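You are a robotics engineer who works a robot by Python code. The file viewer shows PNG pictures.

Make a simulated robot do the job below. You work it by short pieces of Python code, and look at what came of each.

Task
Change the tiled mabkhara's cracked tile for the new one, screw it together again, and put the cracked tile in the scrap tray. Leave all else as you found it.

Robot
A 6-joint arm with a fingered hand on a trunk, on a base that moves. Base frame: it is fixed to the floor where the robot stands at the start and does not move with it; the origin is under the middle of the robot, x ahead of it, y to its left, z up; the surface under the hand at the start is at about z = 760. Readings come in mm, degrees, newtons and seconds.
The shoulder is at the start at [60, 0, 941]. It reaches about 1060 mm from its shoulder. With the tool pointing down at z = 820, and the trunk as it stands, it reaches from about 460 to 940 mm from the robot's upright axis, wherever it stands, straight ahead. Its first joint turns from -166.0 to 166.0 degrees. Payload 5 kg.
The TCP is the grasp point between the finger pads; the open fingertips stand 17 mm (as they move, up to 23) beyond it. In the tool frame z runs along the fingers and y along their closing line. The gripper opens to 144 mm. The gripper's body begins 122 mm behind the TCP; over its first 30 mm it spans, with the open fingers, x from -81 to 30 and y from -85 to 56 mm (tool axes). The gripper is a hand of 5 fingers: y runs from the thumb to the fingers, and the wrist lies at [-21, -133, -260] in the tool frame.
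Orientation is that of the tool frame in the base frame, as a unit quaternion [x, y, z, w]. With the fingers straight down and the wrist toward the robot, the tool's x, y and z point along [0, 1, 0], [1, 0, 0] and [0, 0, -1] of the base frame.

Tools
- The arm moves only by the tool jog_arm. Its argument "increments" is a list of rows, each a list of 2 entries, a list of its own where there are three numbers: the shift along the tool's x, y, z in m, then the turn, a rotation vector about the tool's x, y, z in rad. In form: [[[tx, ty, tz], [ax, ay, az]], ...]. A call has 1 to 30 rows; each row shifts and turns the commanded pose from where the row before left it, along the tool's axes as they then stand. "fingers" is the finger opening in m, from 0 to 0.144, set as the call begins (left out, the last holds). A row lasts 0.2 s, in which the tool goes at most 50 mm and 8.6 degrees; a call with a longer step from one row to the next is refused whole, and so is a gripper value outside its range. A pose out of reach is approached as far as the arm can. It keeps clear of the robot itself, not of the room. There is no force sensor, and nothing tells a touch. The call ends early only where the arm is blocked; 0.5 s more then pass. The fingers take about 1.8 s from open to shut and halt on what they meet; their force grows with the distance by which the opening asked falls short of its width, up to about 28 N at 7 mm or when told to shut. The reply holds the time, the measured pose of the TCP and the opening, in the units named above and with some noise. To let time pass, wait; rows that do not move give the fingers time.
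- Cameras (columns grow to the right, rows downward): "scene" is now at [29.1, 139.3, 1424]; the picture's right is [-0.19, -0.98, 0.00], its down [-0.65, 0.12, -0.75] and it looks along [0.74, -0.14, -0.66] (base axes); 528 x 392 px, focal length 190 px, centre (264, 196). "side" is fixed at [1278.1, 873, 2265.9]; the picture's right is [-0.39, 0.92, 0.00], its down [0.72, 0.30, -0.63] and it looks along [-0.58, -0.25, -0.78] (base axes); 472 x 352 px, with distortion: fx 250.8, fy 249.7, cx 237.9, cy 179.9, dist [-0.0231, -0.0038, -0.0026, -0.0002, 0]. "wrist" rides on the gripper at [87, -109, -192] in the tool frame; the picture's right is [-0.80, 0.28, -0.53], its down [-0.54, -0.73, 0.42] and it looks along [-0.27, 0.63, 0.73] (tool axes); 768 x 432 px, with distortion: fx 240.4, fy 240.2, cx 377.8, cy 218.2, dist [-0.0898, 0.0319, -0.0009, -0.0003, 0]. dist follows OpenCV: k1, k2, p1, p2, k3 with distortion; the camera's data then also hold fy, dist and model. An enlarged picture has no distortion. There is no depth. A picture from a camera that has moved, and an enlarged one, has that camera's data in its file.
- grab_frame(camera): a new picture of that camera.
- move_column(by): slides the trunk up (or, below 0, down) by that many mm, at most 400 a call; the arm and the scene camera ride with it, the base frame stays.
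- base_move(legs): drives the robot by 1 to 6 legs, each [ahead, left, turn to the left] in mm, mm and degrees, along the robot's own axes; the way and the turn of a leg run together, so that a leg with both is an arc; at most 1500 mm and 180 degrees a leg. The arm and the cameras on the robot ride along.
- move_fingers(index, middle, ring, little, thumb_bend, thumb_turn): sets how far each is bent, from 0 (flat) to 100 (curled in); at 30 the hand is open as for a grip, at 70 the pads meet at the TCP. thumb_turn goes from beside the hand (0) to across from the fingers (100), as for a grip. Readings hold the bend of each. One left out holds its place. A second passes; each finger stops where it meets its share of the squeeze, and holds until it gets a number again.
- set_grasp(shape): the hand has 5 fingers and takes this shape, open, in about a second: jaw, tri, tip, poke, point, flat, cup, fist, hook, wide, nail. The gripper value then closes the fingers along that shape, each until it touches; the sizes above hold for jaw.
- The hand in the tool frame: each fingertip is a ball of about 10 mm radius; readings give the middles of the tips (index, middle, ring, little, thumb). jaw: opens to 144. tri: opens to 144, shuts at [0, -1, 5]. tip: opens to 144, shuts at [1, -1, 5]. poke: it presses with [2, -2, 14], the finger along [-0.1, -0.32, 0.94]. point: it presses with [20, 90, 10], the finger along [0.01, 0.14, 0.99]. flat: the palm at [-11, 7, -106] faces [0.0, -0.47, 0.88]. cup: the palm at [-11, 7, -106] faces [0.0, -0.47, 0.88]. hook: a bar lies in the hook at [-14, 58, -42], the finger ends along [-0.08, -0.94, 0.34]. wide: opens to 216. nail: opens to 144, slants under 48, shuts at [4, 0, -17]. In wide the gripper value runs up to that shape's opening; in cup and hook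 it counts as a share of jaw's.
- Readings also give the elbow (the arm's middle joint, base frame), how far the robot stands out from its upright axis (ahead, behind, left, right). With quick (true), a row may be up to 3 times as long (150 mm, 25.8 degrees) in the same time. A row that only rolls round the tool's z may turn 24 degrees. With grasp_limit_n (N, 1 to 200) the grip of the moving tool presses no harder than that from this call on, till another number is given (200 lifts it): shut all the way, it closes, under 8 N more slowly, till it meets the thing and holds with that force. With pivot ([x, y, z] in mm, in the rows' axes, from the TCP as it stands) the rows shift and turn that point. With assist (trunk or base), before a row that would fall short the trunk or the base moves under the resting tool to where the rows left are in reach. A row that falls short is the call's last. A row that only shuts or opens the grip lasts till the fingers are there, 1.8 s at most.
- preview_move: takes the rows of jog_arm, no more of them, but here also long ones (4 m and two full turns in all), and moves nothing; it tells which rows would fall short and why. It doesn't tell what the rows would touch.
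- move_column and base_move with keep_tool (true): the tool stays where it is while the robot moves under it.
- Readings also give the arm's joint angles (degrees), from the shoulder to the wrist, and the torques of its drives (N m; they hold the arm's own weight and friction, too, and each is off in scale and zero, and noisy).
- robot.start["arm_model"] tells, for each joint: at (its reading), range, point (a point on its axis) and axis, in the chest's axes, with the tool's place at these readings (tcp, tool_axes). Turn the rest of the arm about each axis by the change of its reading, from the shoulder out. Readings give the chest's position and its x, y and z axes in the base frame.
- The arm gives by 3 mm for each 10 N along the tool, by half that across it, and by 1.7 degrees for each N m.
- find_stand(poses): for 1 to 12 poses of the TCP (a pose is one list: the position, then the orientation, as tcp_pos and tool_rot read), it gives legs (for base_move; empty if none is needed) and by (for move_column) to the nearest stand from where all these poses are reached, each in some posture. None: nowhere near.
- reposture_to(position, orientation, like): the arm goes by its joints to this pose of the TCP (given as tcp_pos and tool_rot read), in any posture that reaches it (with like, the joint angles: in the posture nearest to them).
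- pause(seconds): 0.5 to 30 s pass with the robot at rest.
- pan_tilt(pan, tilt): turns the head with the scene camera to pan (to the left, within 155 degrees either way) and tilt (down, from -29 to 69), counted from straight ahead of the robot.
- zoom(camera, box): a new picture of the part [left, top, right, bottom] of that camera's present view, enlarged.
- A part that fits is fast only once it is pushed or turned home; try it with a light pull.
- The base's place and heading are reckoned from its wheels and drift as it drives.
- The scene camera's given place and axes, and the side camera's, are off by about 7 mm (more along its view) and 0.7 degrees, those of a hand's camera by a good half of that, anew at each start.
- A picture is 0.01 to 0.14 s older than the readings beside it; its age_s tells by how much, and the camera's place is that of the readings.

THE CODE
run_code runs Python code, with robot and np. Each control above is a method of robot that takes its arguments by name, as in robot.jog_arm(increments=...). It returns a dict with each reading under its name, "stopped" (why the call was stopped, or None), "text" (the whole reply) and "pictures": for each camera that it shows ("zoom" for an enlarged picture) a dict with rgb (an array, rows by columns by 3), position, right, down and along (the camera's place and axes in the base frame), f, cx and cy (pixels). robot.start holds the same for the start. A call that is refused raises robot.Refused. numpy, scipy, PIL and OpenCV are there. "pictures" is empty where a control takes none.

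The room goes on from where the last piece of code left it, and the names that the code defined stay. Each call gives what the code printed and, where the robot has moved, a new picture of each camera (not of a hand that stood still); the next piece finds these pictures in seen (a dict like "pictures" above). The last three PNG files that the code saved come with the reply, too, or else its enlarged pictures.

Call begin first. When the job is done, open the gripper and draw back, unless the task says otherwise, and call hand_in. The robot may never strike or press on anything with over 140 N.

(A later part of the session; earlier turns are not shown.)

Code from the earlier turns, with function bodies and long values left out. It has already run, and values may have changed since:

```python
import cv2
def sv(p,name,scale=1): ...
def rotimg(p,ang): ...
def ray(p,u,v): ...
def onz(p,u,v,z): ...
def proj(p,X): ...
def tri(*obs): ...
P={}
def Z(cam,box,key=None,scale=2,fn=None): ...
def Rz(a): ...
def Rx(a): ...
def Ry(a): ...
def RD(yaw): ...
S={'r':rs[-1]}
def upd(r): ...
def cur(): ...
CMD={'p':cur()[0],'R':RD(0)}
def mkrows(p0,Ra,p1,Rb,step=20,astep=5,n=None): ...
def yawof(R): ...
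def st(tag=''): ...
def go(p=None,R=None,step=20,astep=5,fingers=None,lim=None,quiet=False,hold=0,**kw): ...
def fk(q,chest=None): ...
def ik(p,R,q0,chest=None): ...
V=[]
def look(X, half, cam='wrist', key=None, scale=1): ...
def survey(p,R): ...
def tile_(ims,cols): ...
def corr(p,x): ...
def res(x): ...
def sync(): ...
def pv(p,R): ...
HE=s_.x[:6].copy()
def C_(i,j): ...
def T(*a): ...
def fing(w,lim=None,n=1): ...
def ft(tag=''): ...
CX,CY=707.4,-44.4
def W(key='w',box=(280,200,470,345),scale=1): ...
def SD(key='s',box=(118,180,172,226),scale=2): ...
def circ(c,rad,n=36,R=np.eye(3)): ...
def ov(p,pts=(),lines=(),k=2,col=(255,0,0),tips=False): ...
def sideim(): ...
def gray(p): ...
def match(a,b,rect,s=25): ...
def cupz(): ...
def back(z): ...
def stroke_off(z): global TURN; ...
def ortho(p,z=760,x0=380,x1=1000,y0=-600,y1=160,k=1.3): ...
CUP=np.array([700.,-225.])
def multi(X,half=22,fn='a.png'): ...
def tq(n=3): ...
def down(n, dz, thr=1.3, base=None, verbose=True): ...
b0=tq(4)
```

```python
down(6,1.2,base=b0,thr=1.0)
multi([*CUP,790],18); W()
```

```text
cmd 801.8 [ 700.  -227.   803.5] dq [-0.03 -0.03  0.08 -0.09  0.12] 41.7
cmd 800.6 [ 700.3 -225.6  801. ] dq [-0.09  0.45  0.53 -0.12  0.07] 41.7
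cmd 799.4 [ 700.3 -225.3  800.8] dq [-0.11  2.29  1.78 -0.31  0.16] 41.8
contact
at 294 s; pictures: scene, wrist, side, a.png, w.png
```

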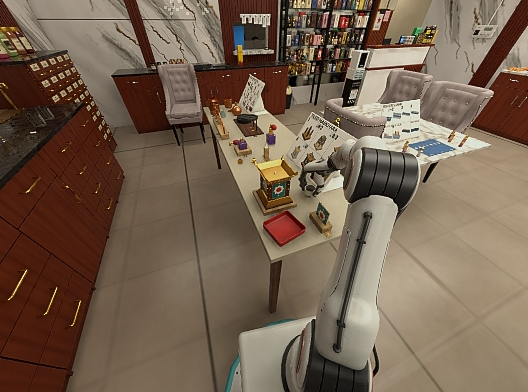

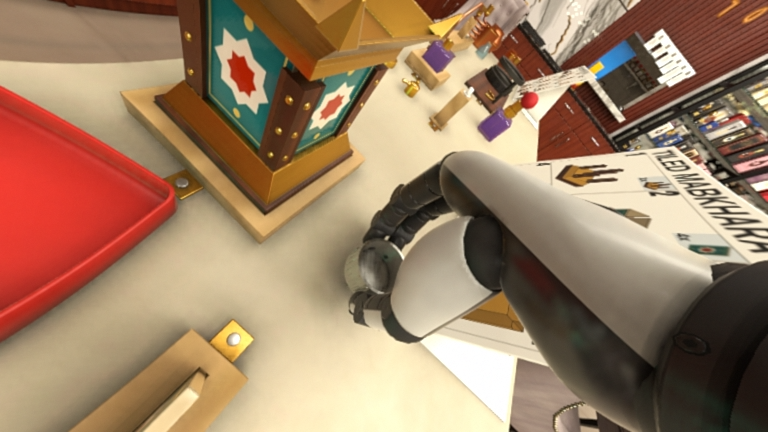

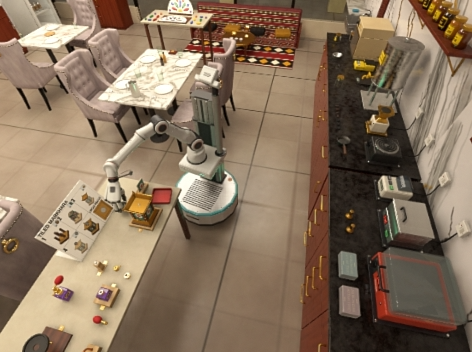

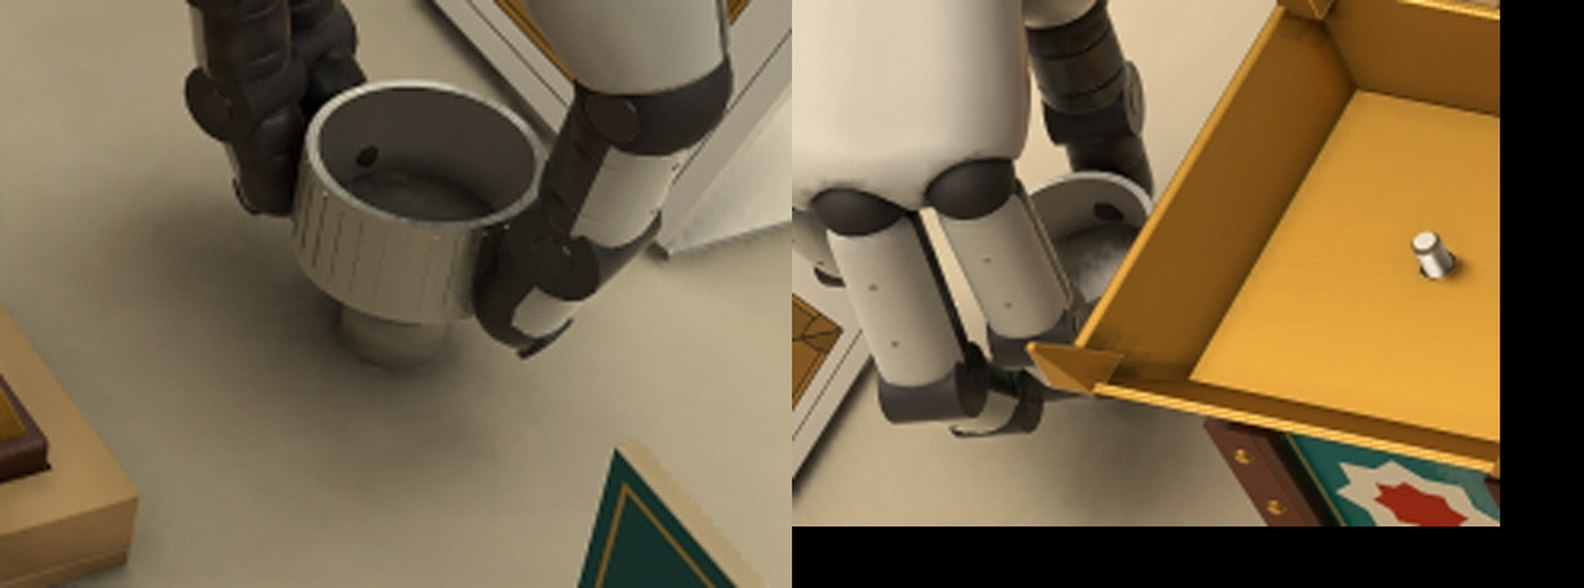

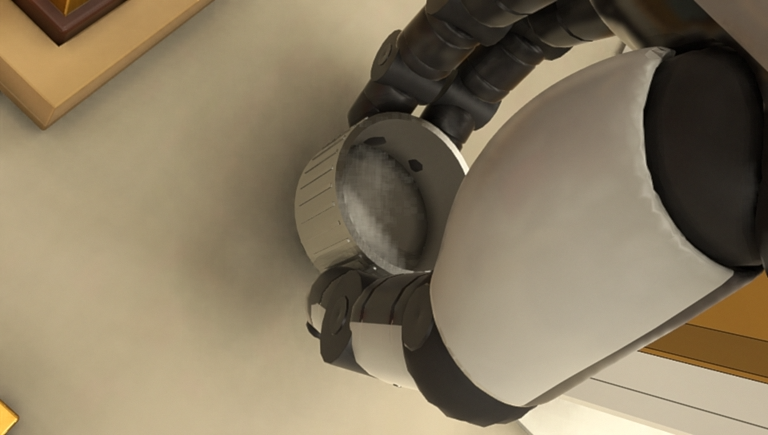

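```python
fing(0,lim=5,n=3); ft()
fing(56); ft(); fing(76); ft(); st()
CUP_PLACE=(CMD['p'].copy(),CMD['R'].copy())
P['cup_rel']=W('w')
go(CMD['p']+[0,0,70],step=8)
multi([*CUP,790],18)
go([*CUP,1050],step=20)
```

```text
w 43.7 bend [59.0, 58.0, 100.0, 100.0, 57.0, 100.0] tips [[11.7, 30.6, 6.9], [-10.9, 30.7, 4.8], [-35.6, -5.8, -93.0], [-52.2, -8.8, -100.0], [-0.9, -37.3, 3.9]]
 w 55.4 bend [54.0, 54.0, 96.0, 97.0, 55.0, 100.0] tips [[12.0, 38.1, 6.0], [-12.1, 38.4, 5.9], [-35.2, -11.2, -79.8], [-52.8, -11.3, -88.5], [-0.4, -40.3, 5.5]]
 w 75.3 bend [49.0, 49.0, 95.0, 96.0, 50.0, 100.0] tips [[12.0, 48.3, 6.1], [-11.8, 48.3, 6.4], [-35.0, -10.0, -79.2], [-51.8, -11.2, -88.3], [-0.2, -48.6, 5.8]]
 t 297.1 p [ 700.1 -225.8  800.8] yaw 25.2 dP [ 0.1 -0.8  1.4] dR [-0.39  0.25  0.16] w 75.3 tq [0.59, -32.61, -0.29, -15.79, 1.74, 0.24, 0.16] stop None
 t 299.5 p [ 700.4 -225.8  869.6] yaw 25.3 dP [ 0.4 -0.8  0.2] dR [-0.48  0.31  0.32] w 75.4 tq [0.03, -31.38, -0.41, -16.64, 1.92, 0.1, 0.13] stop None
 t 302.0 p [ 701.8 -225.7 1052.3] yaw 25.3 dP [ 1.8 -0.7  2.3] dR [-0.45  0.15  0.32] w 75.4 tq [-0.13, -31.3, -0.44, -16.23, 1.92, -0.28, 0.18] stop None
at 302 s; pictures: scene, wrist, side, w.png, a.png
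```

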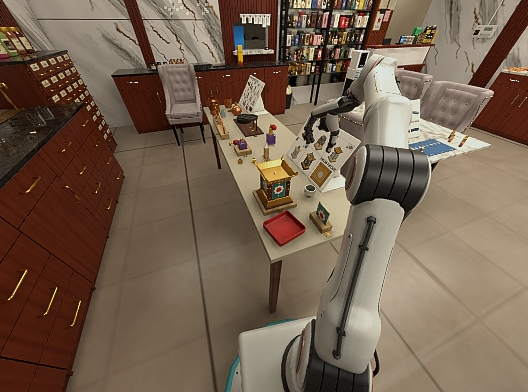

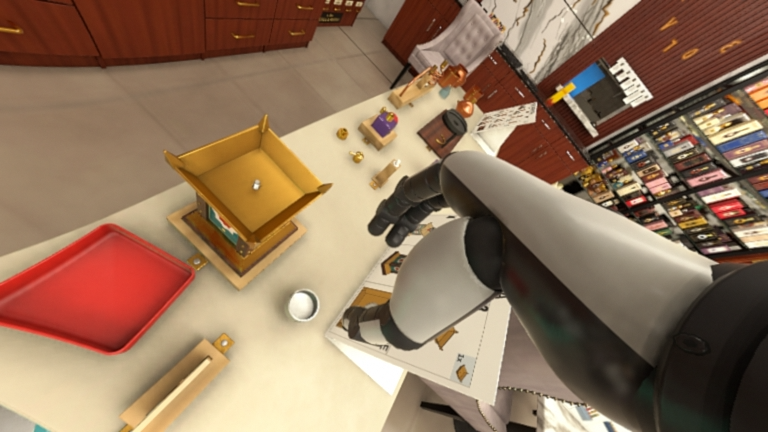

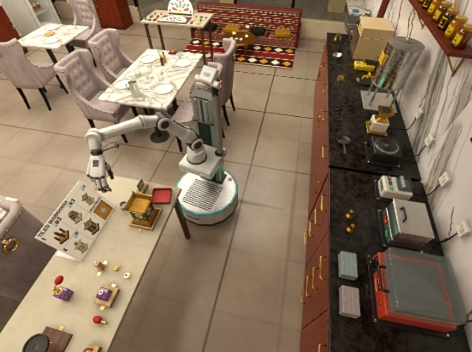

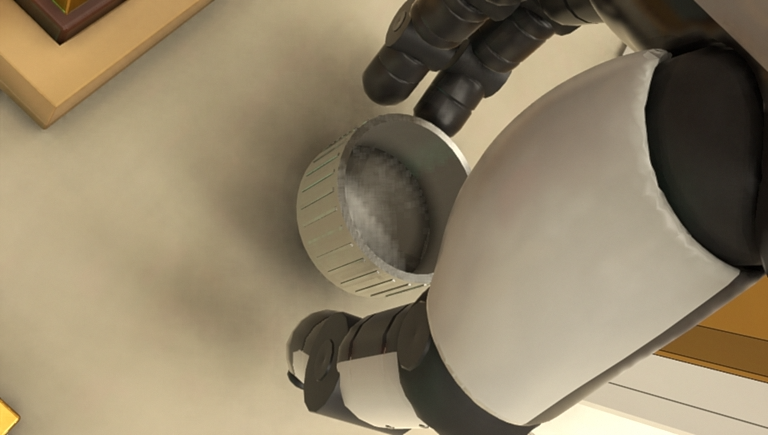

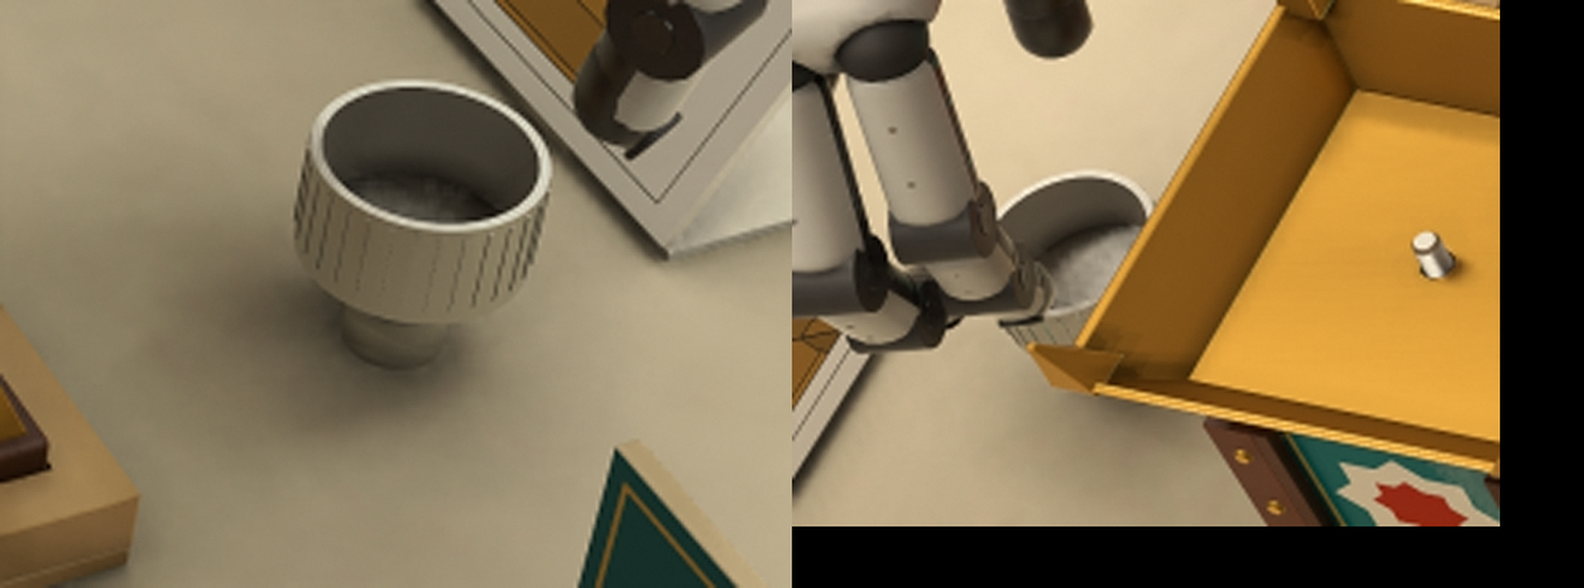

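```python
HD=10.1
def M(u,v,z): return np.array([CX,CY,0])+Rz(HD)@np.array([u,v,z],float)
def toM(X): return Rz(-HD)@(np.array(X,float)-[CX,CY,0])
def sq(h,z): return np.array([M(h,h,z),M(h,-h,z),M(-h,-h,z),M(-h,h,z),M(h,h,z)])
def LW(X,half,key,scale=1):
    q=corr(look(X,half,'wrist',None,scale),HE); q['tips']=np.array(S['r']['fingertips']); P[key]=q; sv(q,key+'.png'); return q
go([660,-200,1010],Rx(30)@RD(20)); upd(robot.pause(seconds=0.5)); LW(M(0,0,915),120,'k1',2)
go([660,-120,1040],RD(10)); go([CX-30,CY,1020],RD(10)); upd(robot.pause(seconds=0.5)); LW(M(0,0,930),130,'k2',2)
```

```text
t 303.9 p [ 659.7 -199.9 1011.3] yaw 17.7 dP [-0.3  0.1  1.3] dR [-0.15  0.14  0.19] w 75.4 tq [-0.03, -30.36, -0.11, -16.11, 2.96, 1.51, 0.05] stop None
 t 306.2 p [ 660.1 -120.  1041.2] yaw 10.1 dP [0.1 0.  1.2] dR [-0.5   0.12  0.14] w 75.4 tq [0.45, -23.93, -0.47, -17.44, 1.24, -1.11, 0.09] stop None
 t 307.5 p [ 676.8  -44.4 1020.4] yaw 10.2 dP [-0.6  0.   0.4] dR [-0.59  0.19  0.23] w 75.4 tq [0.86, -24.6, -0.4, -17.57, 0.83, -1.6, 0.07] stop None
at 308 s; pictures: scene, wrist, side, k1.png, k2.png
```

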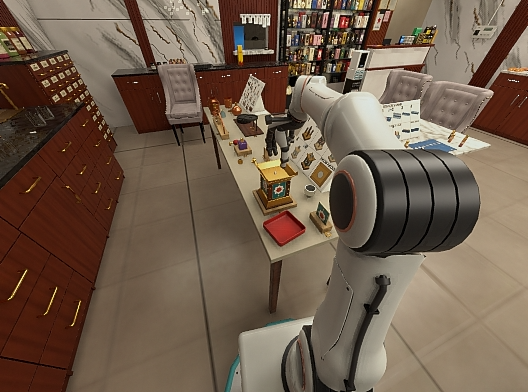

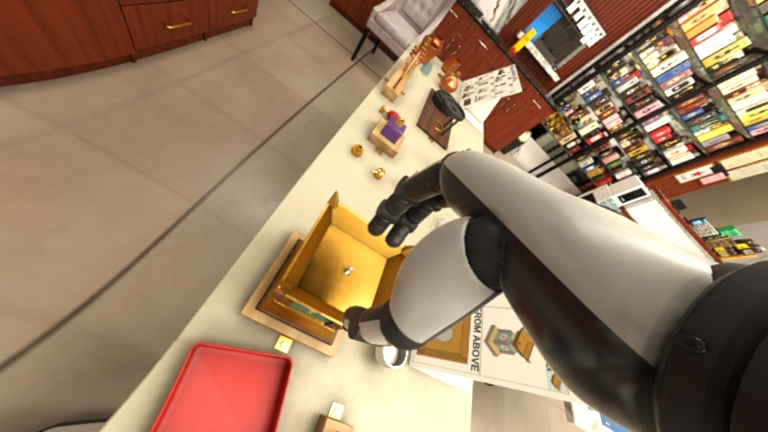

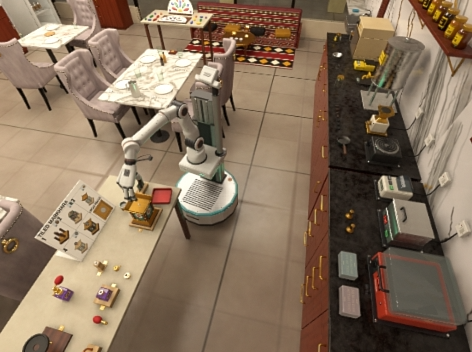

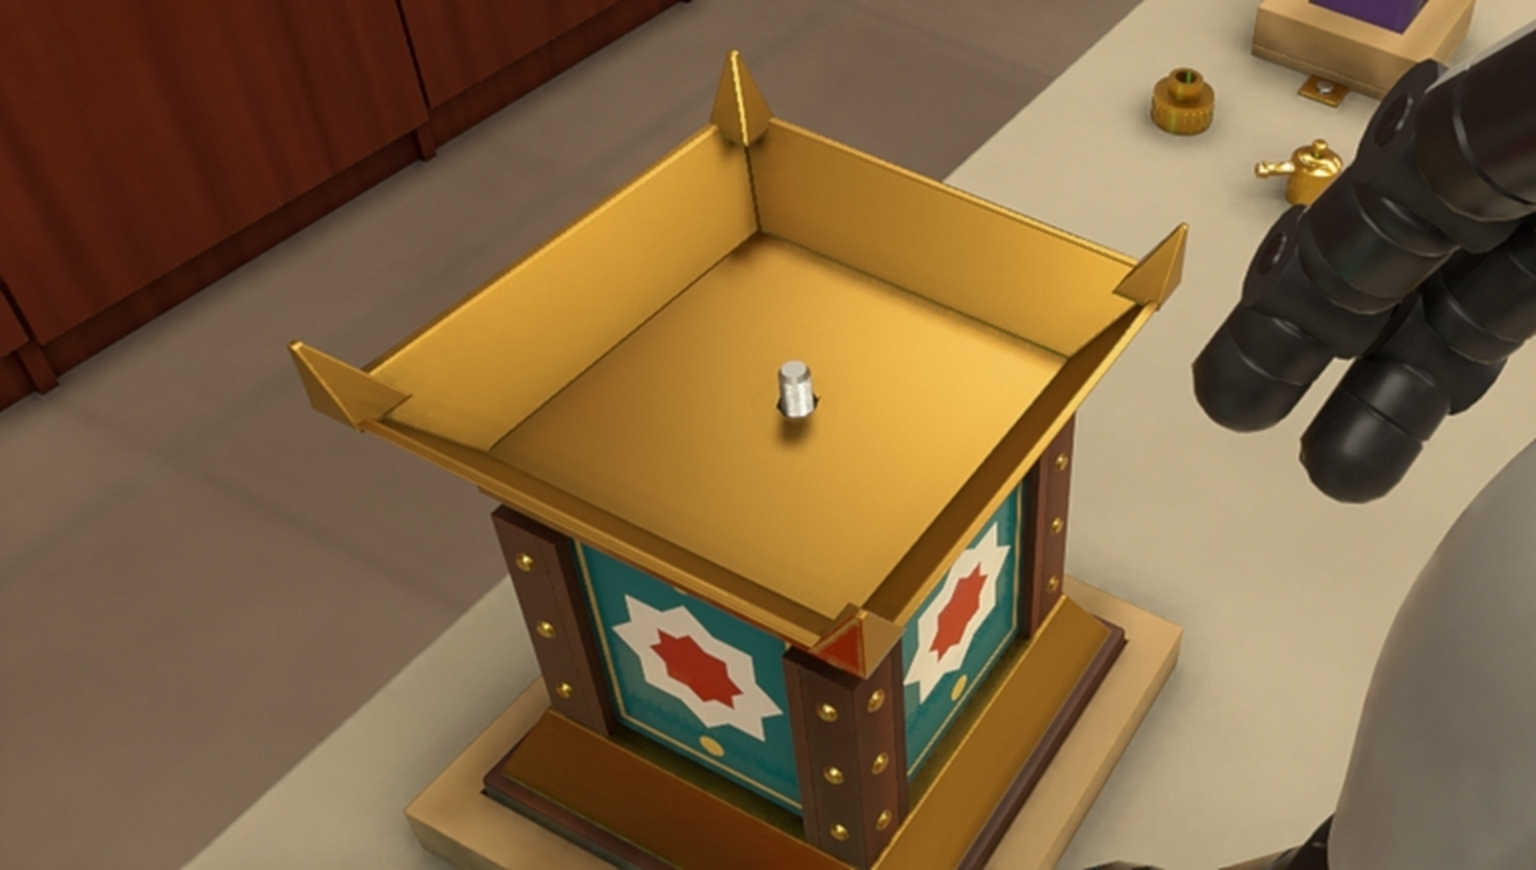

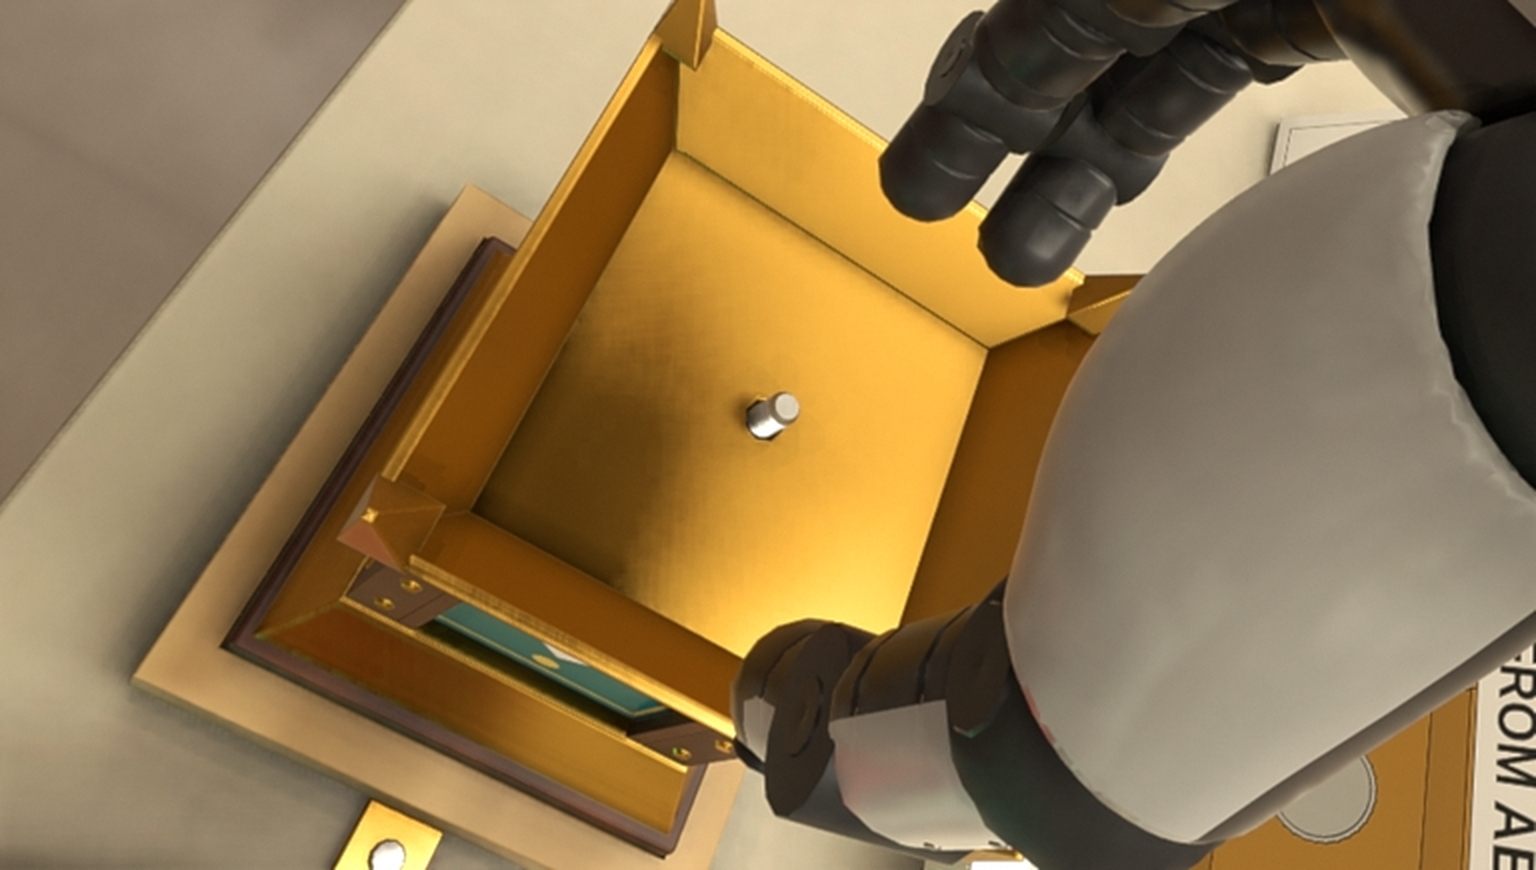

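```python
k1,k2=P['k1'],P['k2']
def TM(name,*o):
    X,e=tri(*o); print(name,toM(X),e); return X
TM('stud top',(k1,794,369),(k2,785,407))
TM('hole',(k1,797,403),(k2,766,419))
TM('floor FL',(k1,761,231),(k2,677,151))
TM('floor FR',(k1,1068,358),(k2,988,348))
TM('floor NL',(k1,490,449),(k2,472,511))
TM('horn NL',(k1,296,345),(k2,370,515))
TM('horn base NL outer',(k1,306,404),(k2,338,539))
TM('rim end NL on near wall',(k1,364,428),(k2,411,566))
TM('rim end FL on far wall',(k1,775,117),(k2,718,28))
TM('rim end FL on left wall',(k1,711,122),(k2,655,35))
TM('stud lowest NL',(k1,565,690),(k2,384,602))
TM('post NR top corner',(k1,863,680),(C_(9,0),432,261))
sv(ov(k1,lines=[sq(50,920),sq(67,946),sq(55,905),sq(57,897)],k=1),'a.png')
```

```text
stud top [  1.63   0.62 933.9 ] [0.1, 0.1]
hole [  1.58   0.33 922.6 ] [0.5, 0.5]
floor FL [ 51.14  49.9  923.3 ] [0.2, 0.2]
floor FR [ 52.52 -49.58 922.4 ] [0.3, 0.3]
floor NL [-48.53  50.29 923.1 ] [0.0, 0.0]
horn NL [-69.35  70.86 963.4 ] [0.3, 0.3]
horn base NL outer [-71.16  72.1  946.8 ] [0.6, 0.6]
rim end NL on near wall [-69.24  58.35 944.9 ] [0.6, 0.6]
rim end FL on far wall [ 72.62  59.28 946.7 ] [0.2, 0.2]
rim end FL on left wall [ 59.95  71.39 947.2 ] [0.1, 0.1]
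stud lowest NL [-51.15  45.27 831.2 ] [0.3, 0.3]
post NR top corner [-74.69 -73.74 950.5 ] [0.3, 0.3]
at 308 s; pictures: a.png
```

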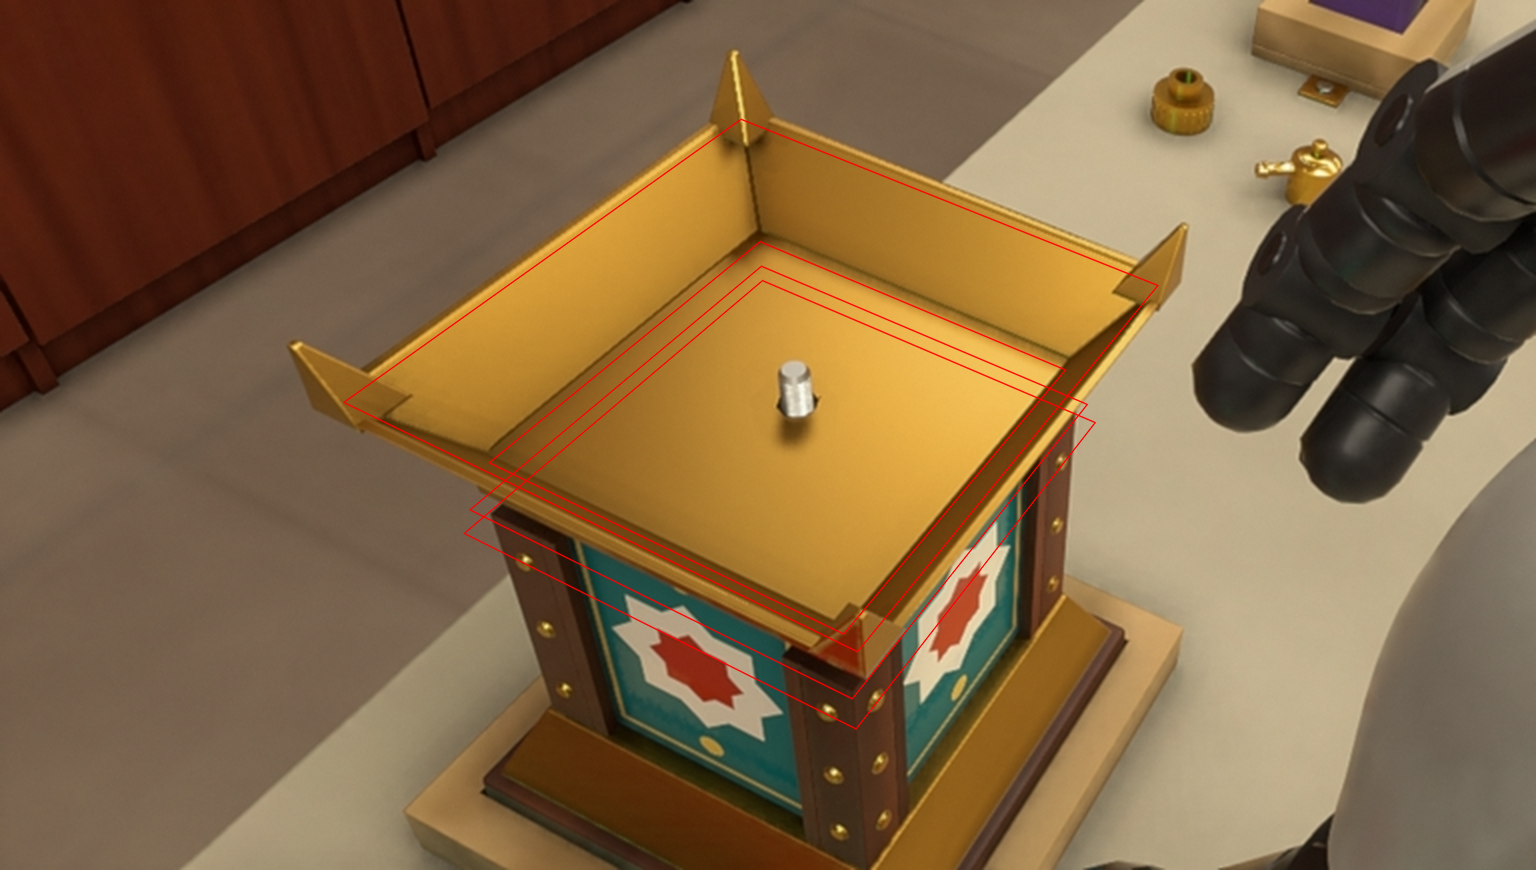

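```python
CX,CY=708.0,-44.1
go([CX,CY,1020],RD(HD))
fing(144,lim=200); upd(robot.pause(seconds=0.5)); ft()
upd(robot.move_fingers(index=24,middle=24,thumb_bend=24)); upd(robot.pause(seconds=0.5)); ft()
upd(robot.move_fingers(index=22,middle=22,thumb_bend=20)); upd(robot.pause(seconds=0.5)); ft()
go(CMD['p']+[0,0,-10]); ft()
multi(M(0,0,980),40)
```

```text
t 308.9 p [ 707.6  -44.1 1021.6] yaw 10.1 dP [-0.4  0.   1.6] dR [-0.44  0.37  0.04] w 75.1 tq [0.35, -26.22, -0.45, -17.64, 0.85, -1.57, 0.21] stop None
 w 142.5 bend [30.0, 30.0, 95.0, 96.0, 31.0, 97.0] tips [[13.1, 81.8, 5.1], [-11.6, 82.2, 6.4], [-35.0, -10.0, -79.2], [-51.8, -11.2, -88.3], [0.0, -82.5, 3.3]]
 w 167.2 bend [24.0, 24.0, 95.0, 96.0, 26.0, 97.0] tips [[10.3, 92.9, 0.1], [-16.2, 96.9, 3.6], [-35.0, -10.0, -79.2], [-51.8, -11.2, -88.3], [0.0, -89.0, 1.1]]
 w 177.3 bend [22.0, 22.0, 95.0, 96.0, 26.0, 97.0] tips [[10.7, 98.1, -1.9], [-16.6, 102.2, 2.7], [-35.0, -10.0, -79.2], [-51.8, -11.2, -88.3], [-1.3, -93.9, -1.0]]
 t 313.9 p [ 708.8  -45.1 1010.2] yaw 10.2 dP [ 0.8 -1.   0.2] dR [-0.34  0.13  0.13] w 177.3 tq [0.05, -26.73, -0.21, -17.78, 0.82, -1.48, 0.15] stop None
 w 177.3 bend [22.0, 22.0, 95.0, 96.0, 26.0, 97.0] tips [[10.7, 98.1, -1.9], [-16.6, 102.2, 2.7], [-35.0, -10.0, -79.2], [-51.8, -11.2, -88.3], [-1.3, -93.9, -1.0]]
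at 314 s; pictures: scene, wrist, side, a.png
```

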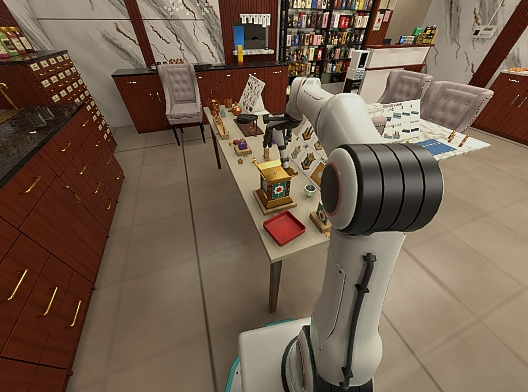

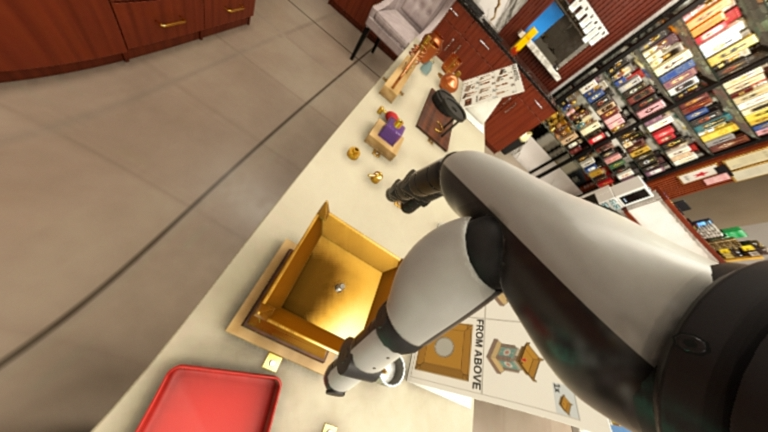

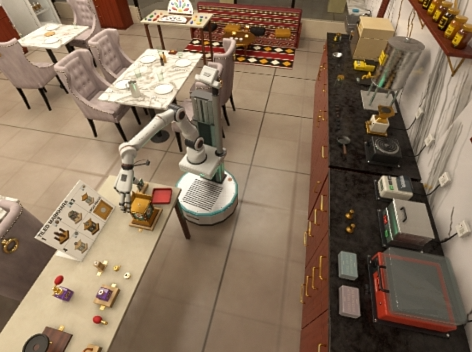

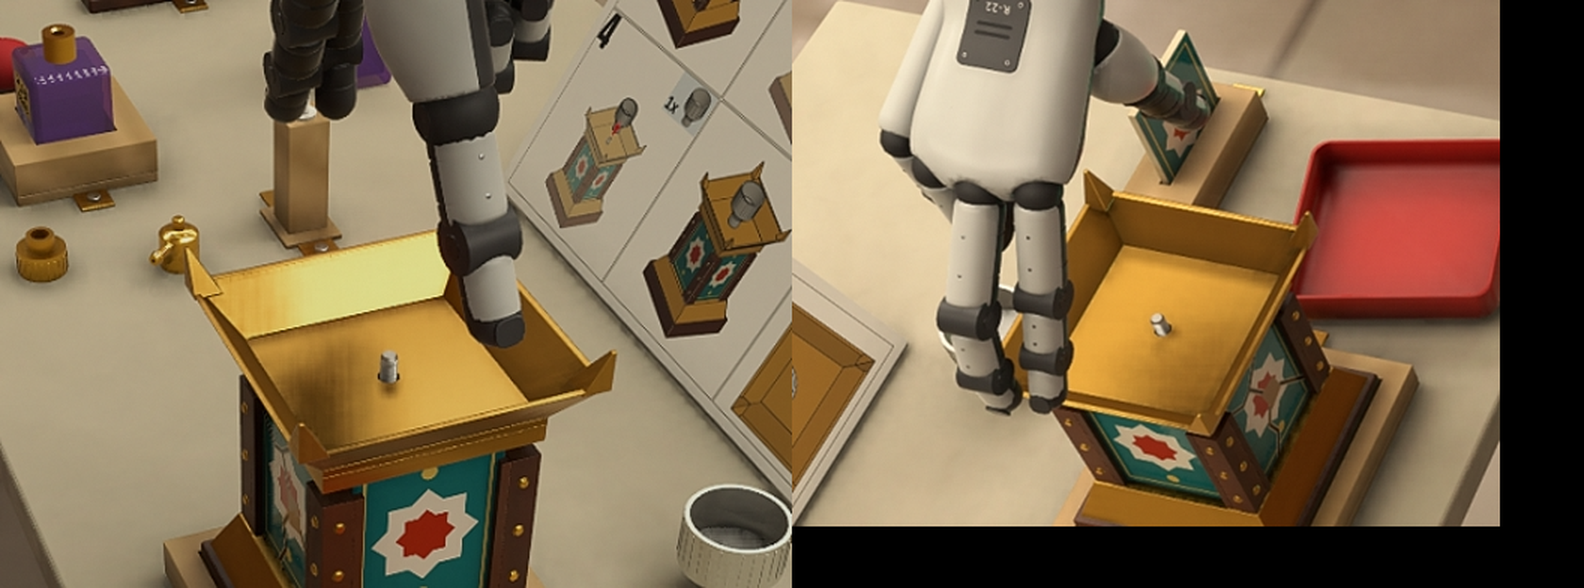

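```python
b0=tq(2)
go([CX,CY,965],step=8); go([CX,CY,945],step=4); print(tq(2)-b0); ft()
multi(M(0,0,940),34); W('w',(240,170,470,400))
```

```text
t 316.0 p [707.5 -43.5 965.1] yaw 10.3 dP [-0.5  0.6  0.1] dR [-0.34  0.13  0.2 ] w 177.4 tq [0.03, -26.4, -0.14, -17.52, 0.83, -1.63, 0.21] stop None
 t 317.3 p [709.1 -44.8 945.4] yaw 10.3 dP [ 1.1 -0.7  0.4] dR [-0.34  0.13  0.2 ] w 177.4 tq [0.36, -27.11, -0.19, -17.6, 0.89, -1.63, 0.09] stop None
[ 0.09 -0.31 -0.05  0.21  0.04 -0.08 -0.01]
 w 177.4 bend [22.0, 22.0, 95.0, 96.0, 25.0, 97.0] tips [[10.7, 98.1, -1.9], [-16.6, 102.2, 2.7], [-35.0, -10.0, -79.2], [-51.8, -11.2, -88.3], [-1.3, -93.9, -1.0]]
at 318 s; pictures: scene, wrist, side, a.png, w.png
```

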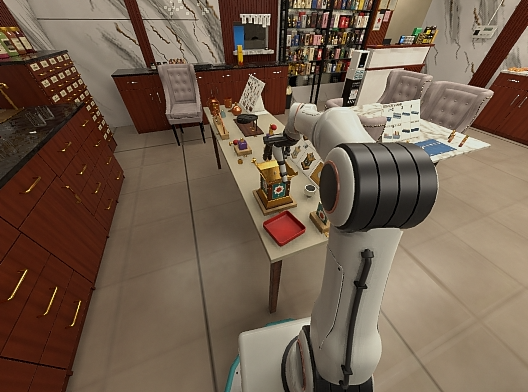

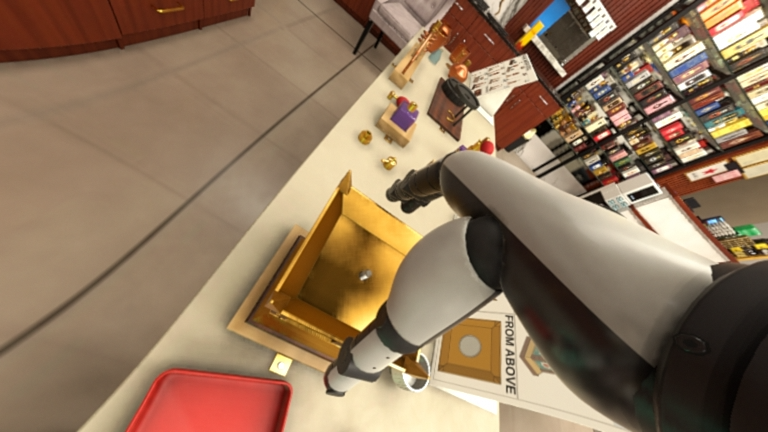

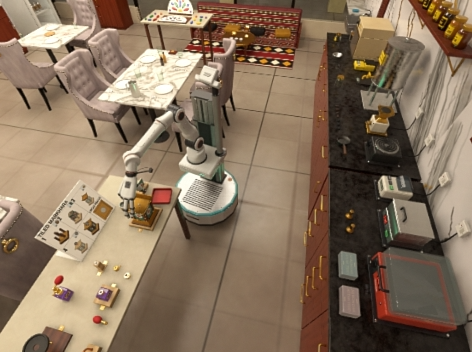

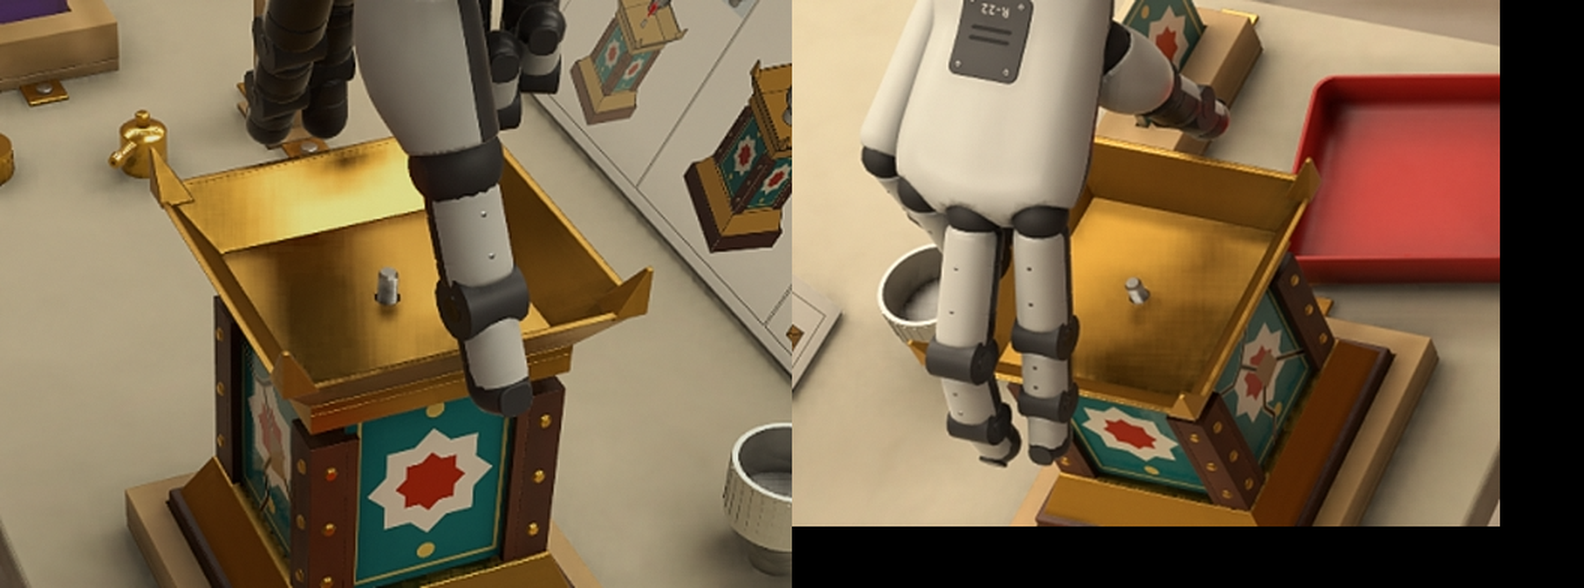

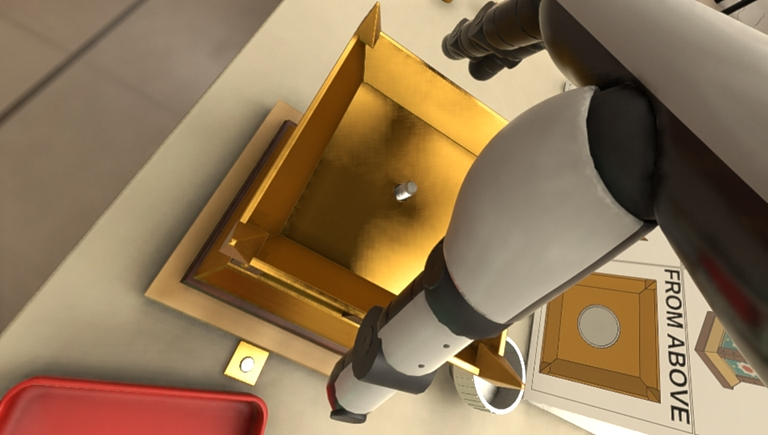

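```python
go([CX,CY,943],step=4)
P['crown_pre']=W(None,(240,170,470,400),2)
fing(144,lim=20,n=3); ft()
fing(0,lim=20); upd(robot.pause(seconds=0.5)); ft(); st(); print(tq(2)-b0)
CROWN_GRIP=(CMD['p'].copy(),CMD['R'].copy())
multi(M(0,0,940),34); P['crown_grip']=W('w',(240,170,470,400),2); P['s_crown_grip']=SD(None)
print(match(P['s_init'],P['s_crown_grip'],(410,490,480,540)))
```

```text
t 318.3 p [709.2 -44.9 943.4] yaw 10.2 dP [ 1.2 -0.8  0.4] dR [-0.34  0.13  0.13] w 177.4 tq [0.31, -27.0, -0.39, -17.54, 0.88, -1.62, 0.09] stop None
 w 143.9 bend [29.0, 30.0, 95.0, 96.0, 31.0, 97.0] tips [[12.0, 83.0, 3.9], [-13.8, 82.6, 6.3], [-35.0, -10.0, -79.2], [-51.8, -11.2, -88.3], [-0.2, -83.9, 1.9]]
 w 137.9 bend [32.0, 34.0, 98.0, 99.0, 30.0, 97.0] tips [[13.9, 79.8, 4.0], [-12.0, 73.8, 5.5], [-35.0, -9.8, -84.1], [-50.9, -10.7, -93.1], [0.4, -82.0, 3.2]]
 t 320.6 p [708.2 -44.5 944.3] yaw 10.2 dP [ 0.2 -0.4  1.3] dR [-0.43  0.21  0.13] w 137.9 tq [0.11, -24.92, -0.57, -16.75, 0.57, -1.52, 0.09] stop None
[-0.13  1.57 -0.02  0.85 -0.25 -0.04 -0.04]
(array([ 1.53, -2.43], dtype=float32), 0.9374815225601196)
at 321 s; pictures: scene, wrist, side, a.png, w.png
```

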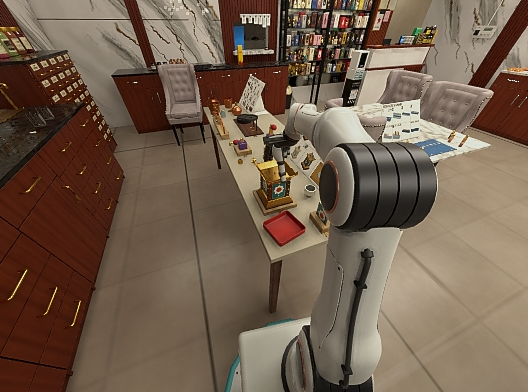

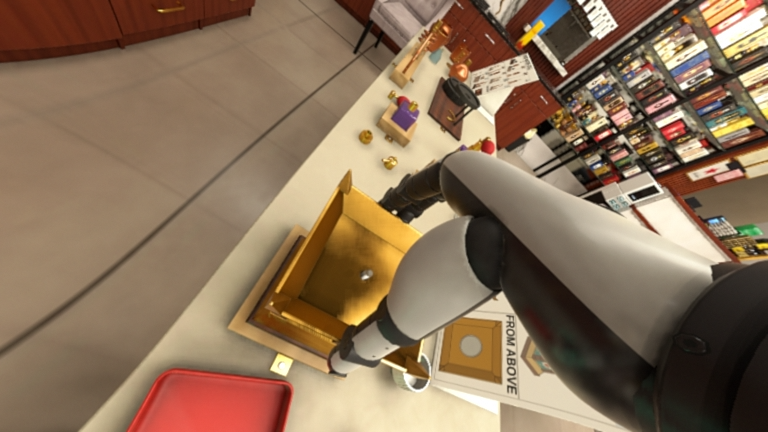

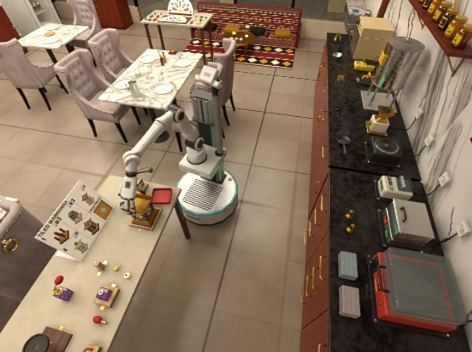

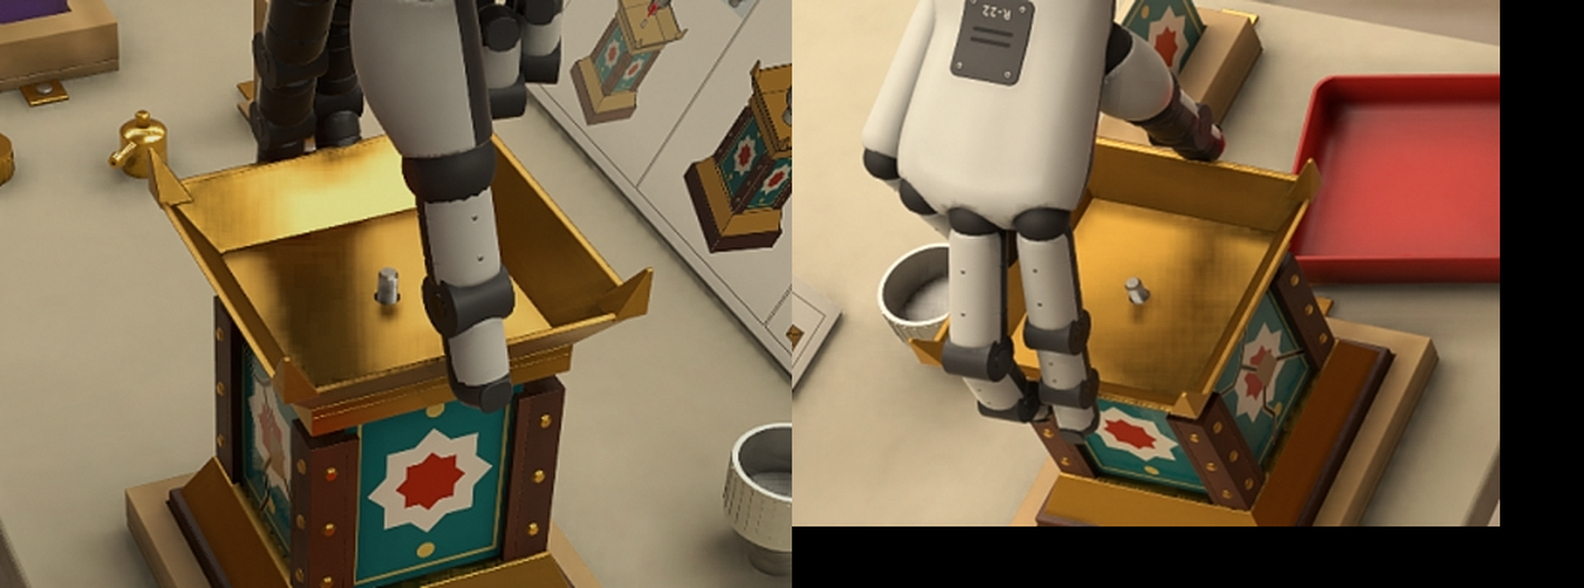

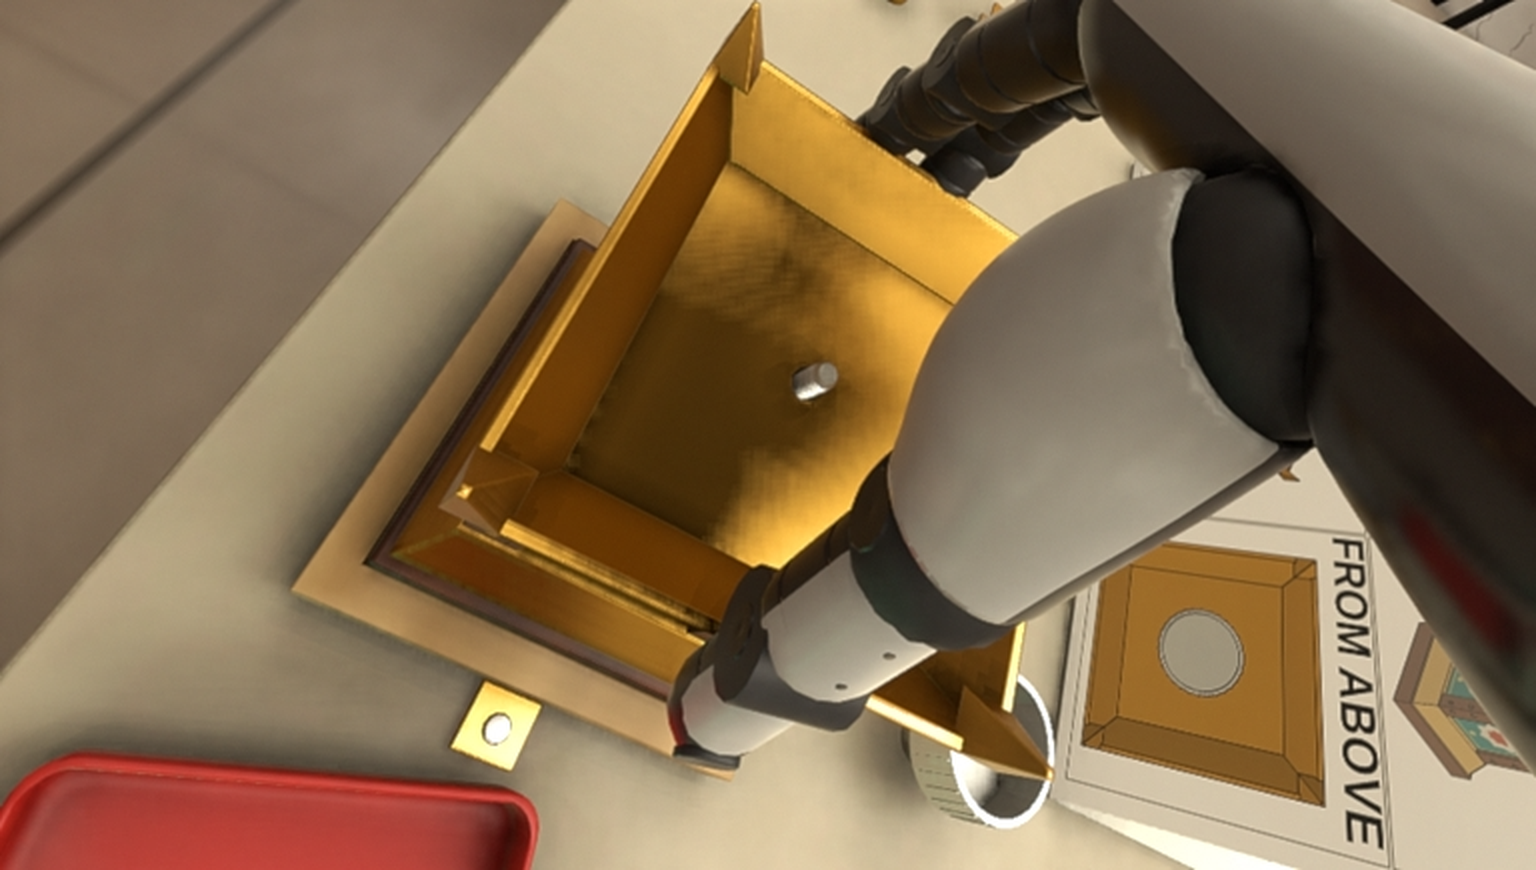

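```python
for i in range(5):
    go(CMD['p']+[0,0,4],step=2,quiet=True); print(cur()[0],(tq(2)-b0)[[0,1,3,4,5]],S['r']['width'])
ft()
multi(M(0,0,940),34); P['crown_up']=W('w',(240,170,470,400),2)
```

```text
[707.2 -44.2 948.5] [-0.68  1.53  1.04 -0.08  0.09] 133.7
[710.1 -43.9 953.5] [ 1.27  0.76  3.15 -0.98  1.53] 63.4
[709.1 -43.  955.7] [ 0.86 -0.17  1.47 -0.64  0.88] 48.4
[709.6 -42.7 956.3] [ 0.79 -3.79 -0.82 -0.06  0.42] 47.4
[710.3 -43.1 962.7] [ 1.39  1.52  3.16 -0.94  1.27] 20.9
 w 20.9 bend [67.0, 67.0, 100.0, 100.0, 65.0, 100.0] tips [[10.8, 18.5, 4.0], [-11.9, 18.3, 3.8], [-36.5, -5.4, -93.5], [-51.1, -8.1, -99.0], [2.2, -4.3, -2.0]]
at 329 s; pictures: scene, wrist, side, a.png, w.png
```

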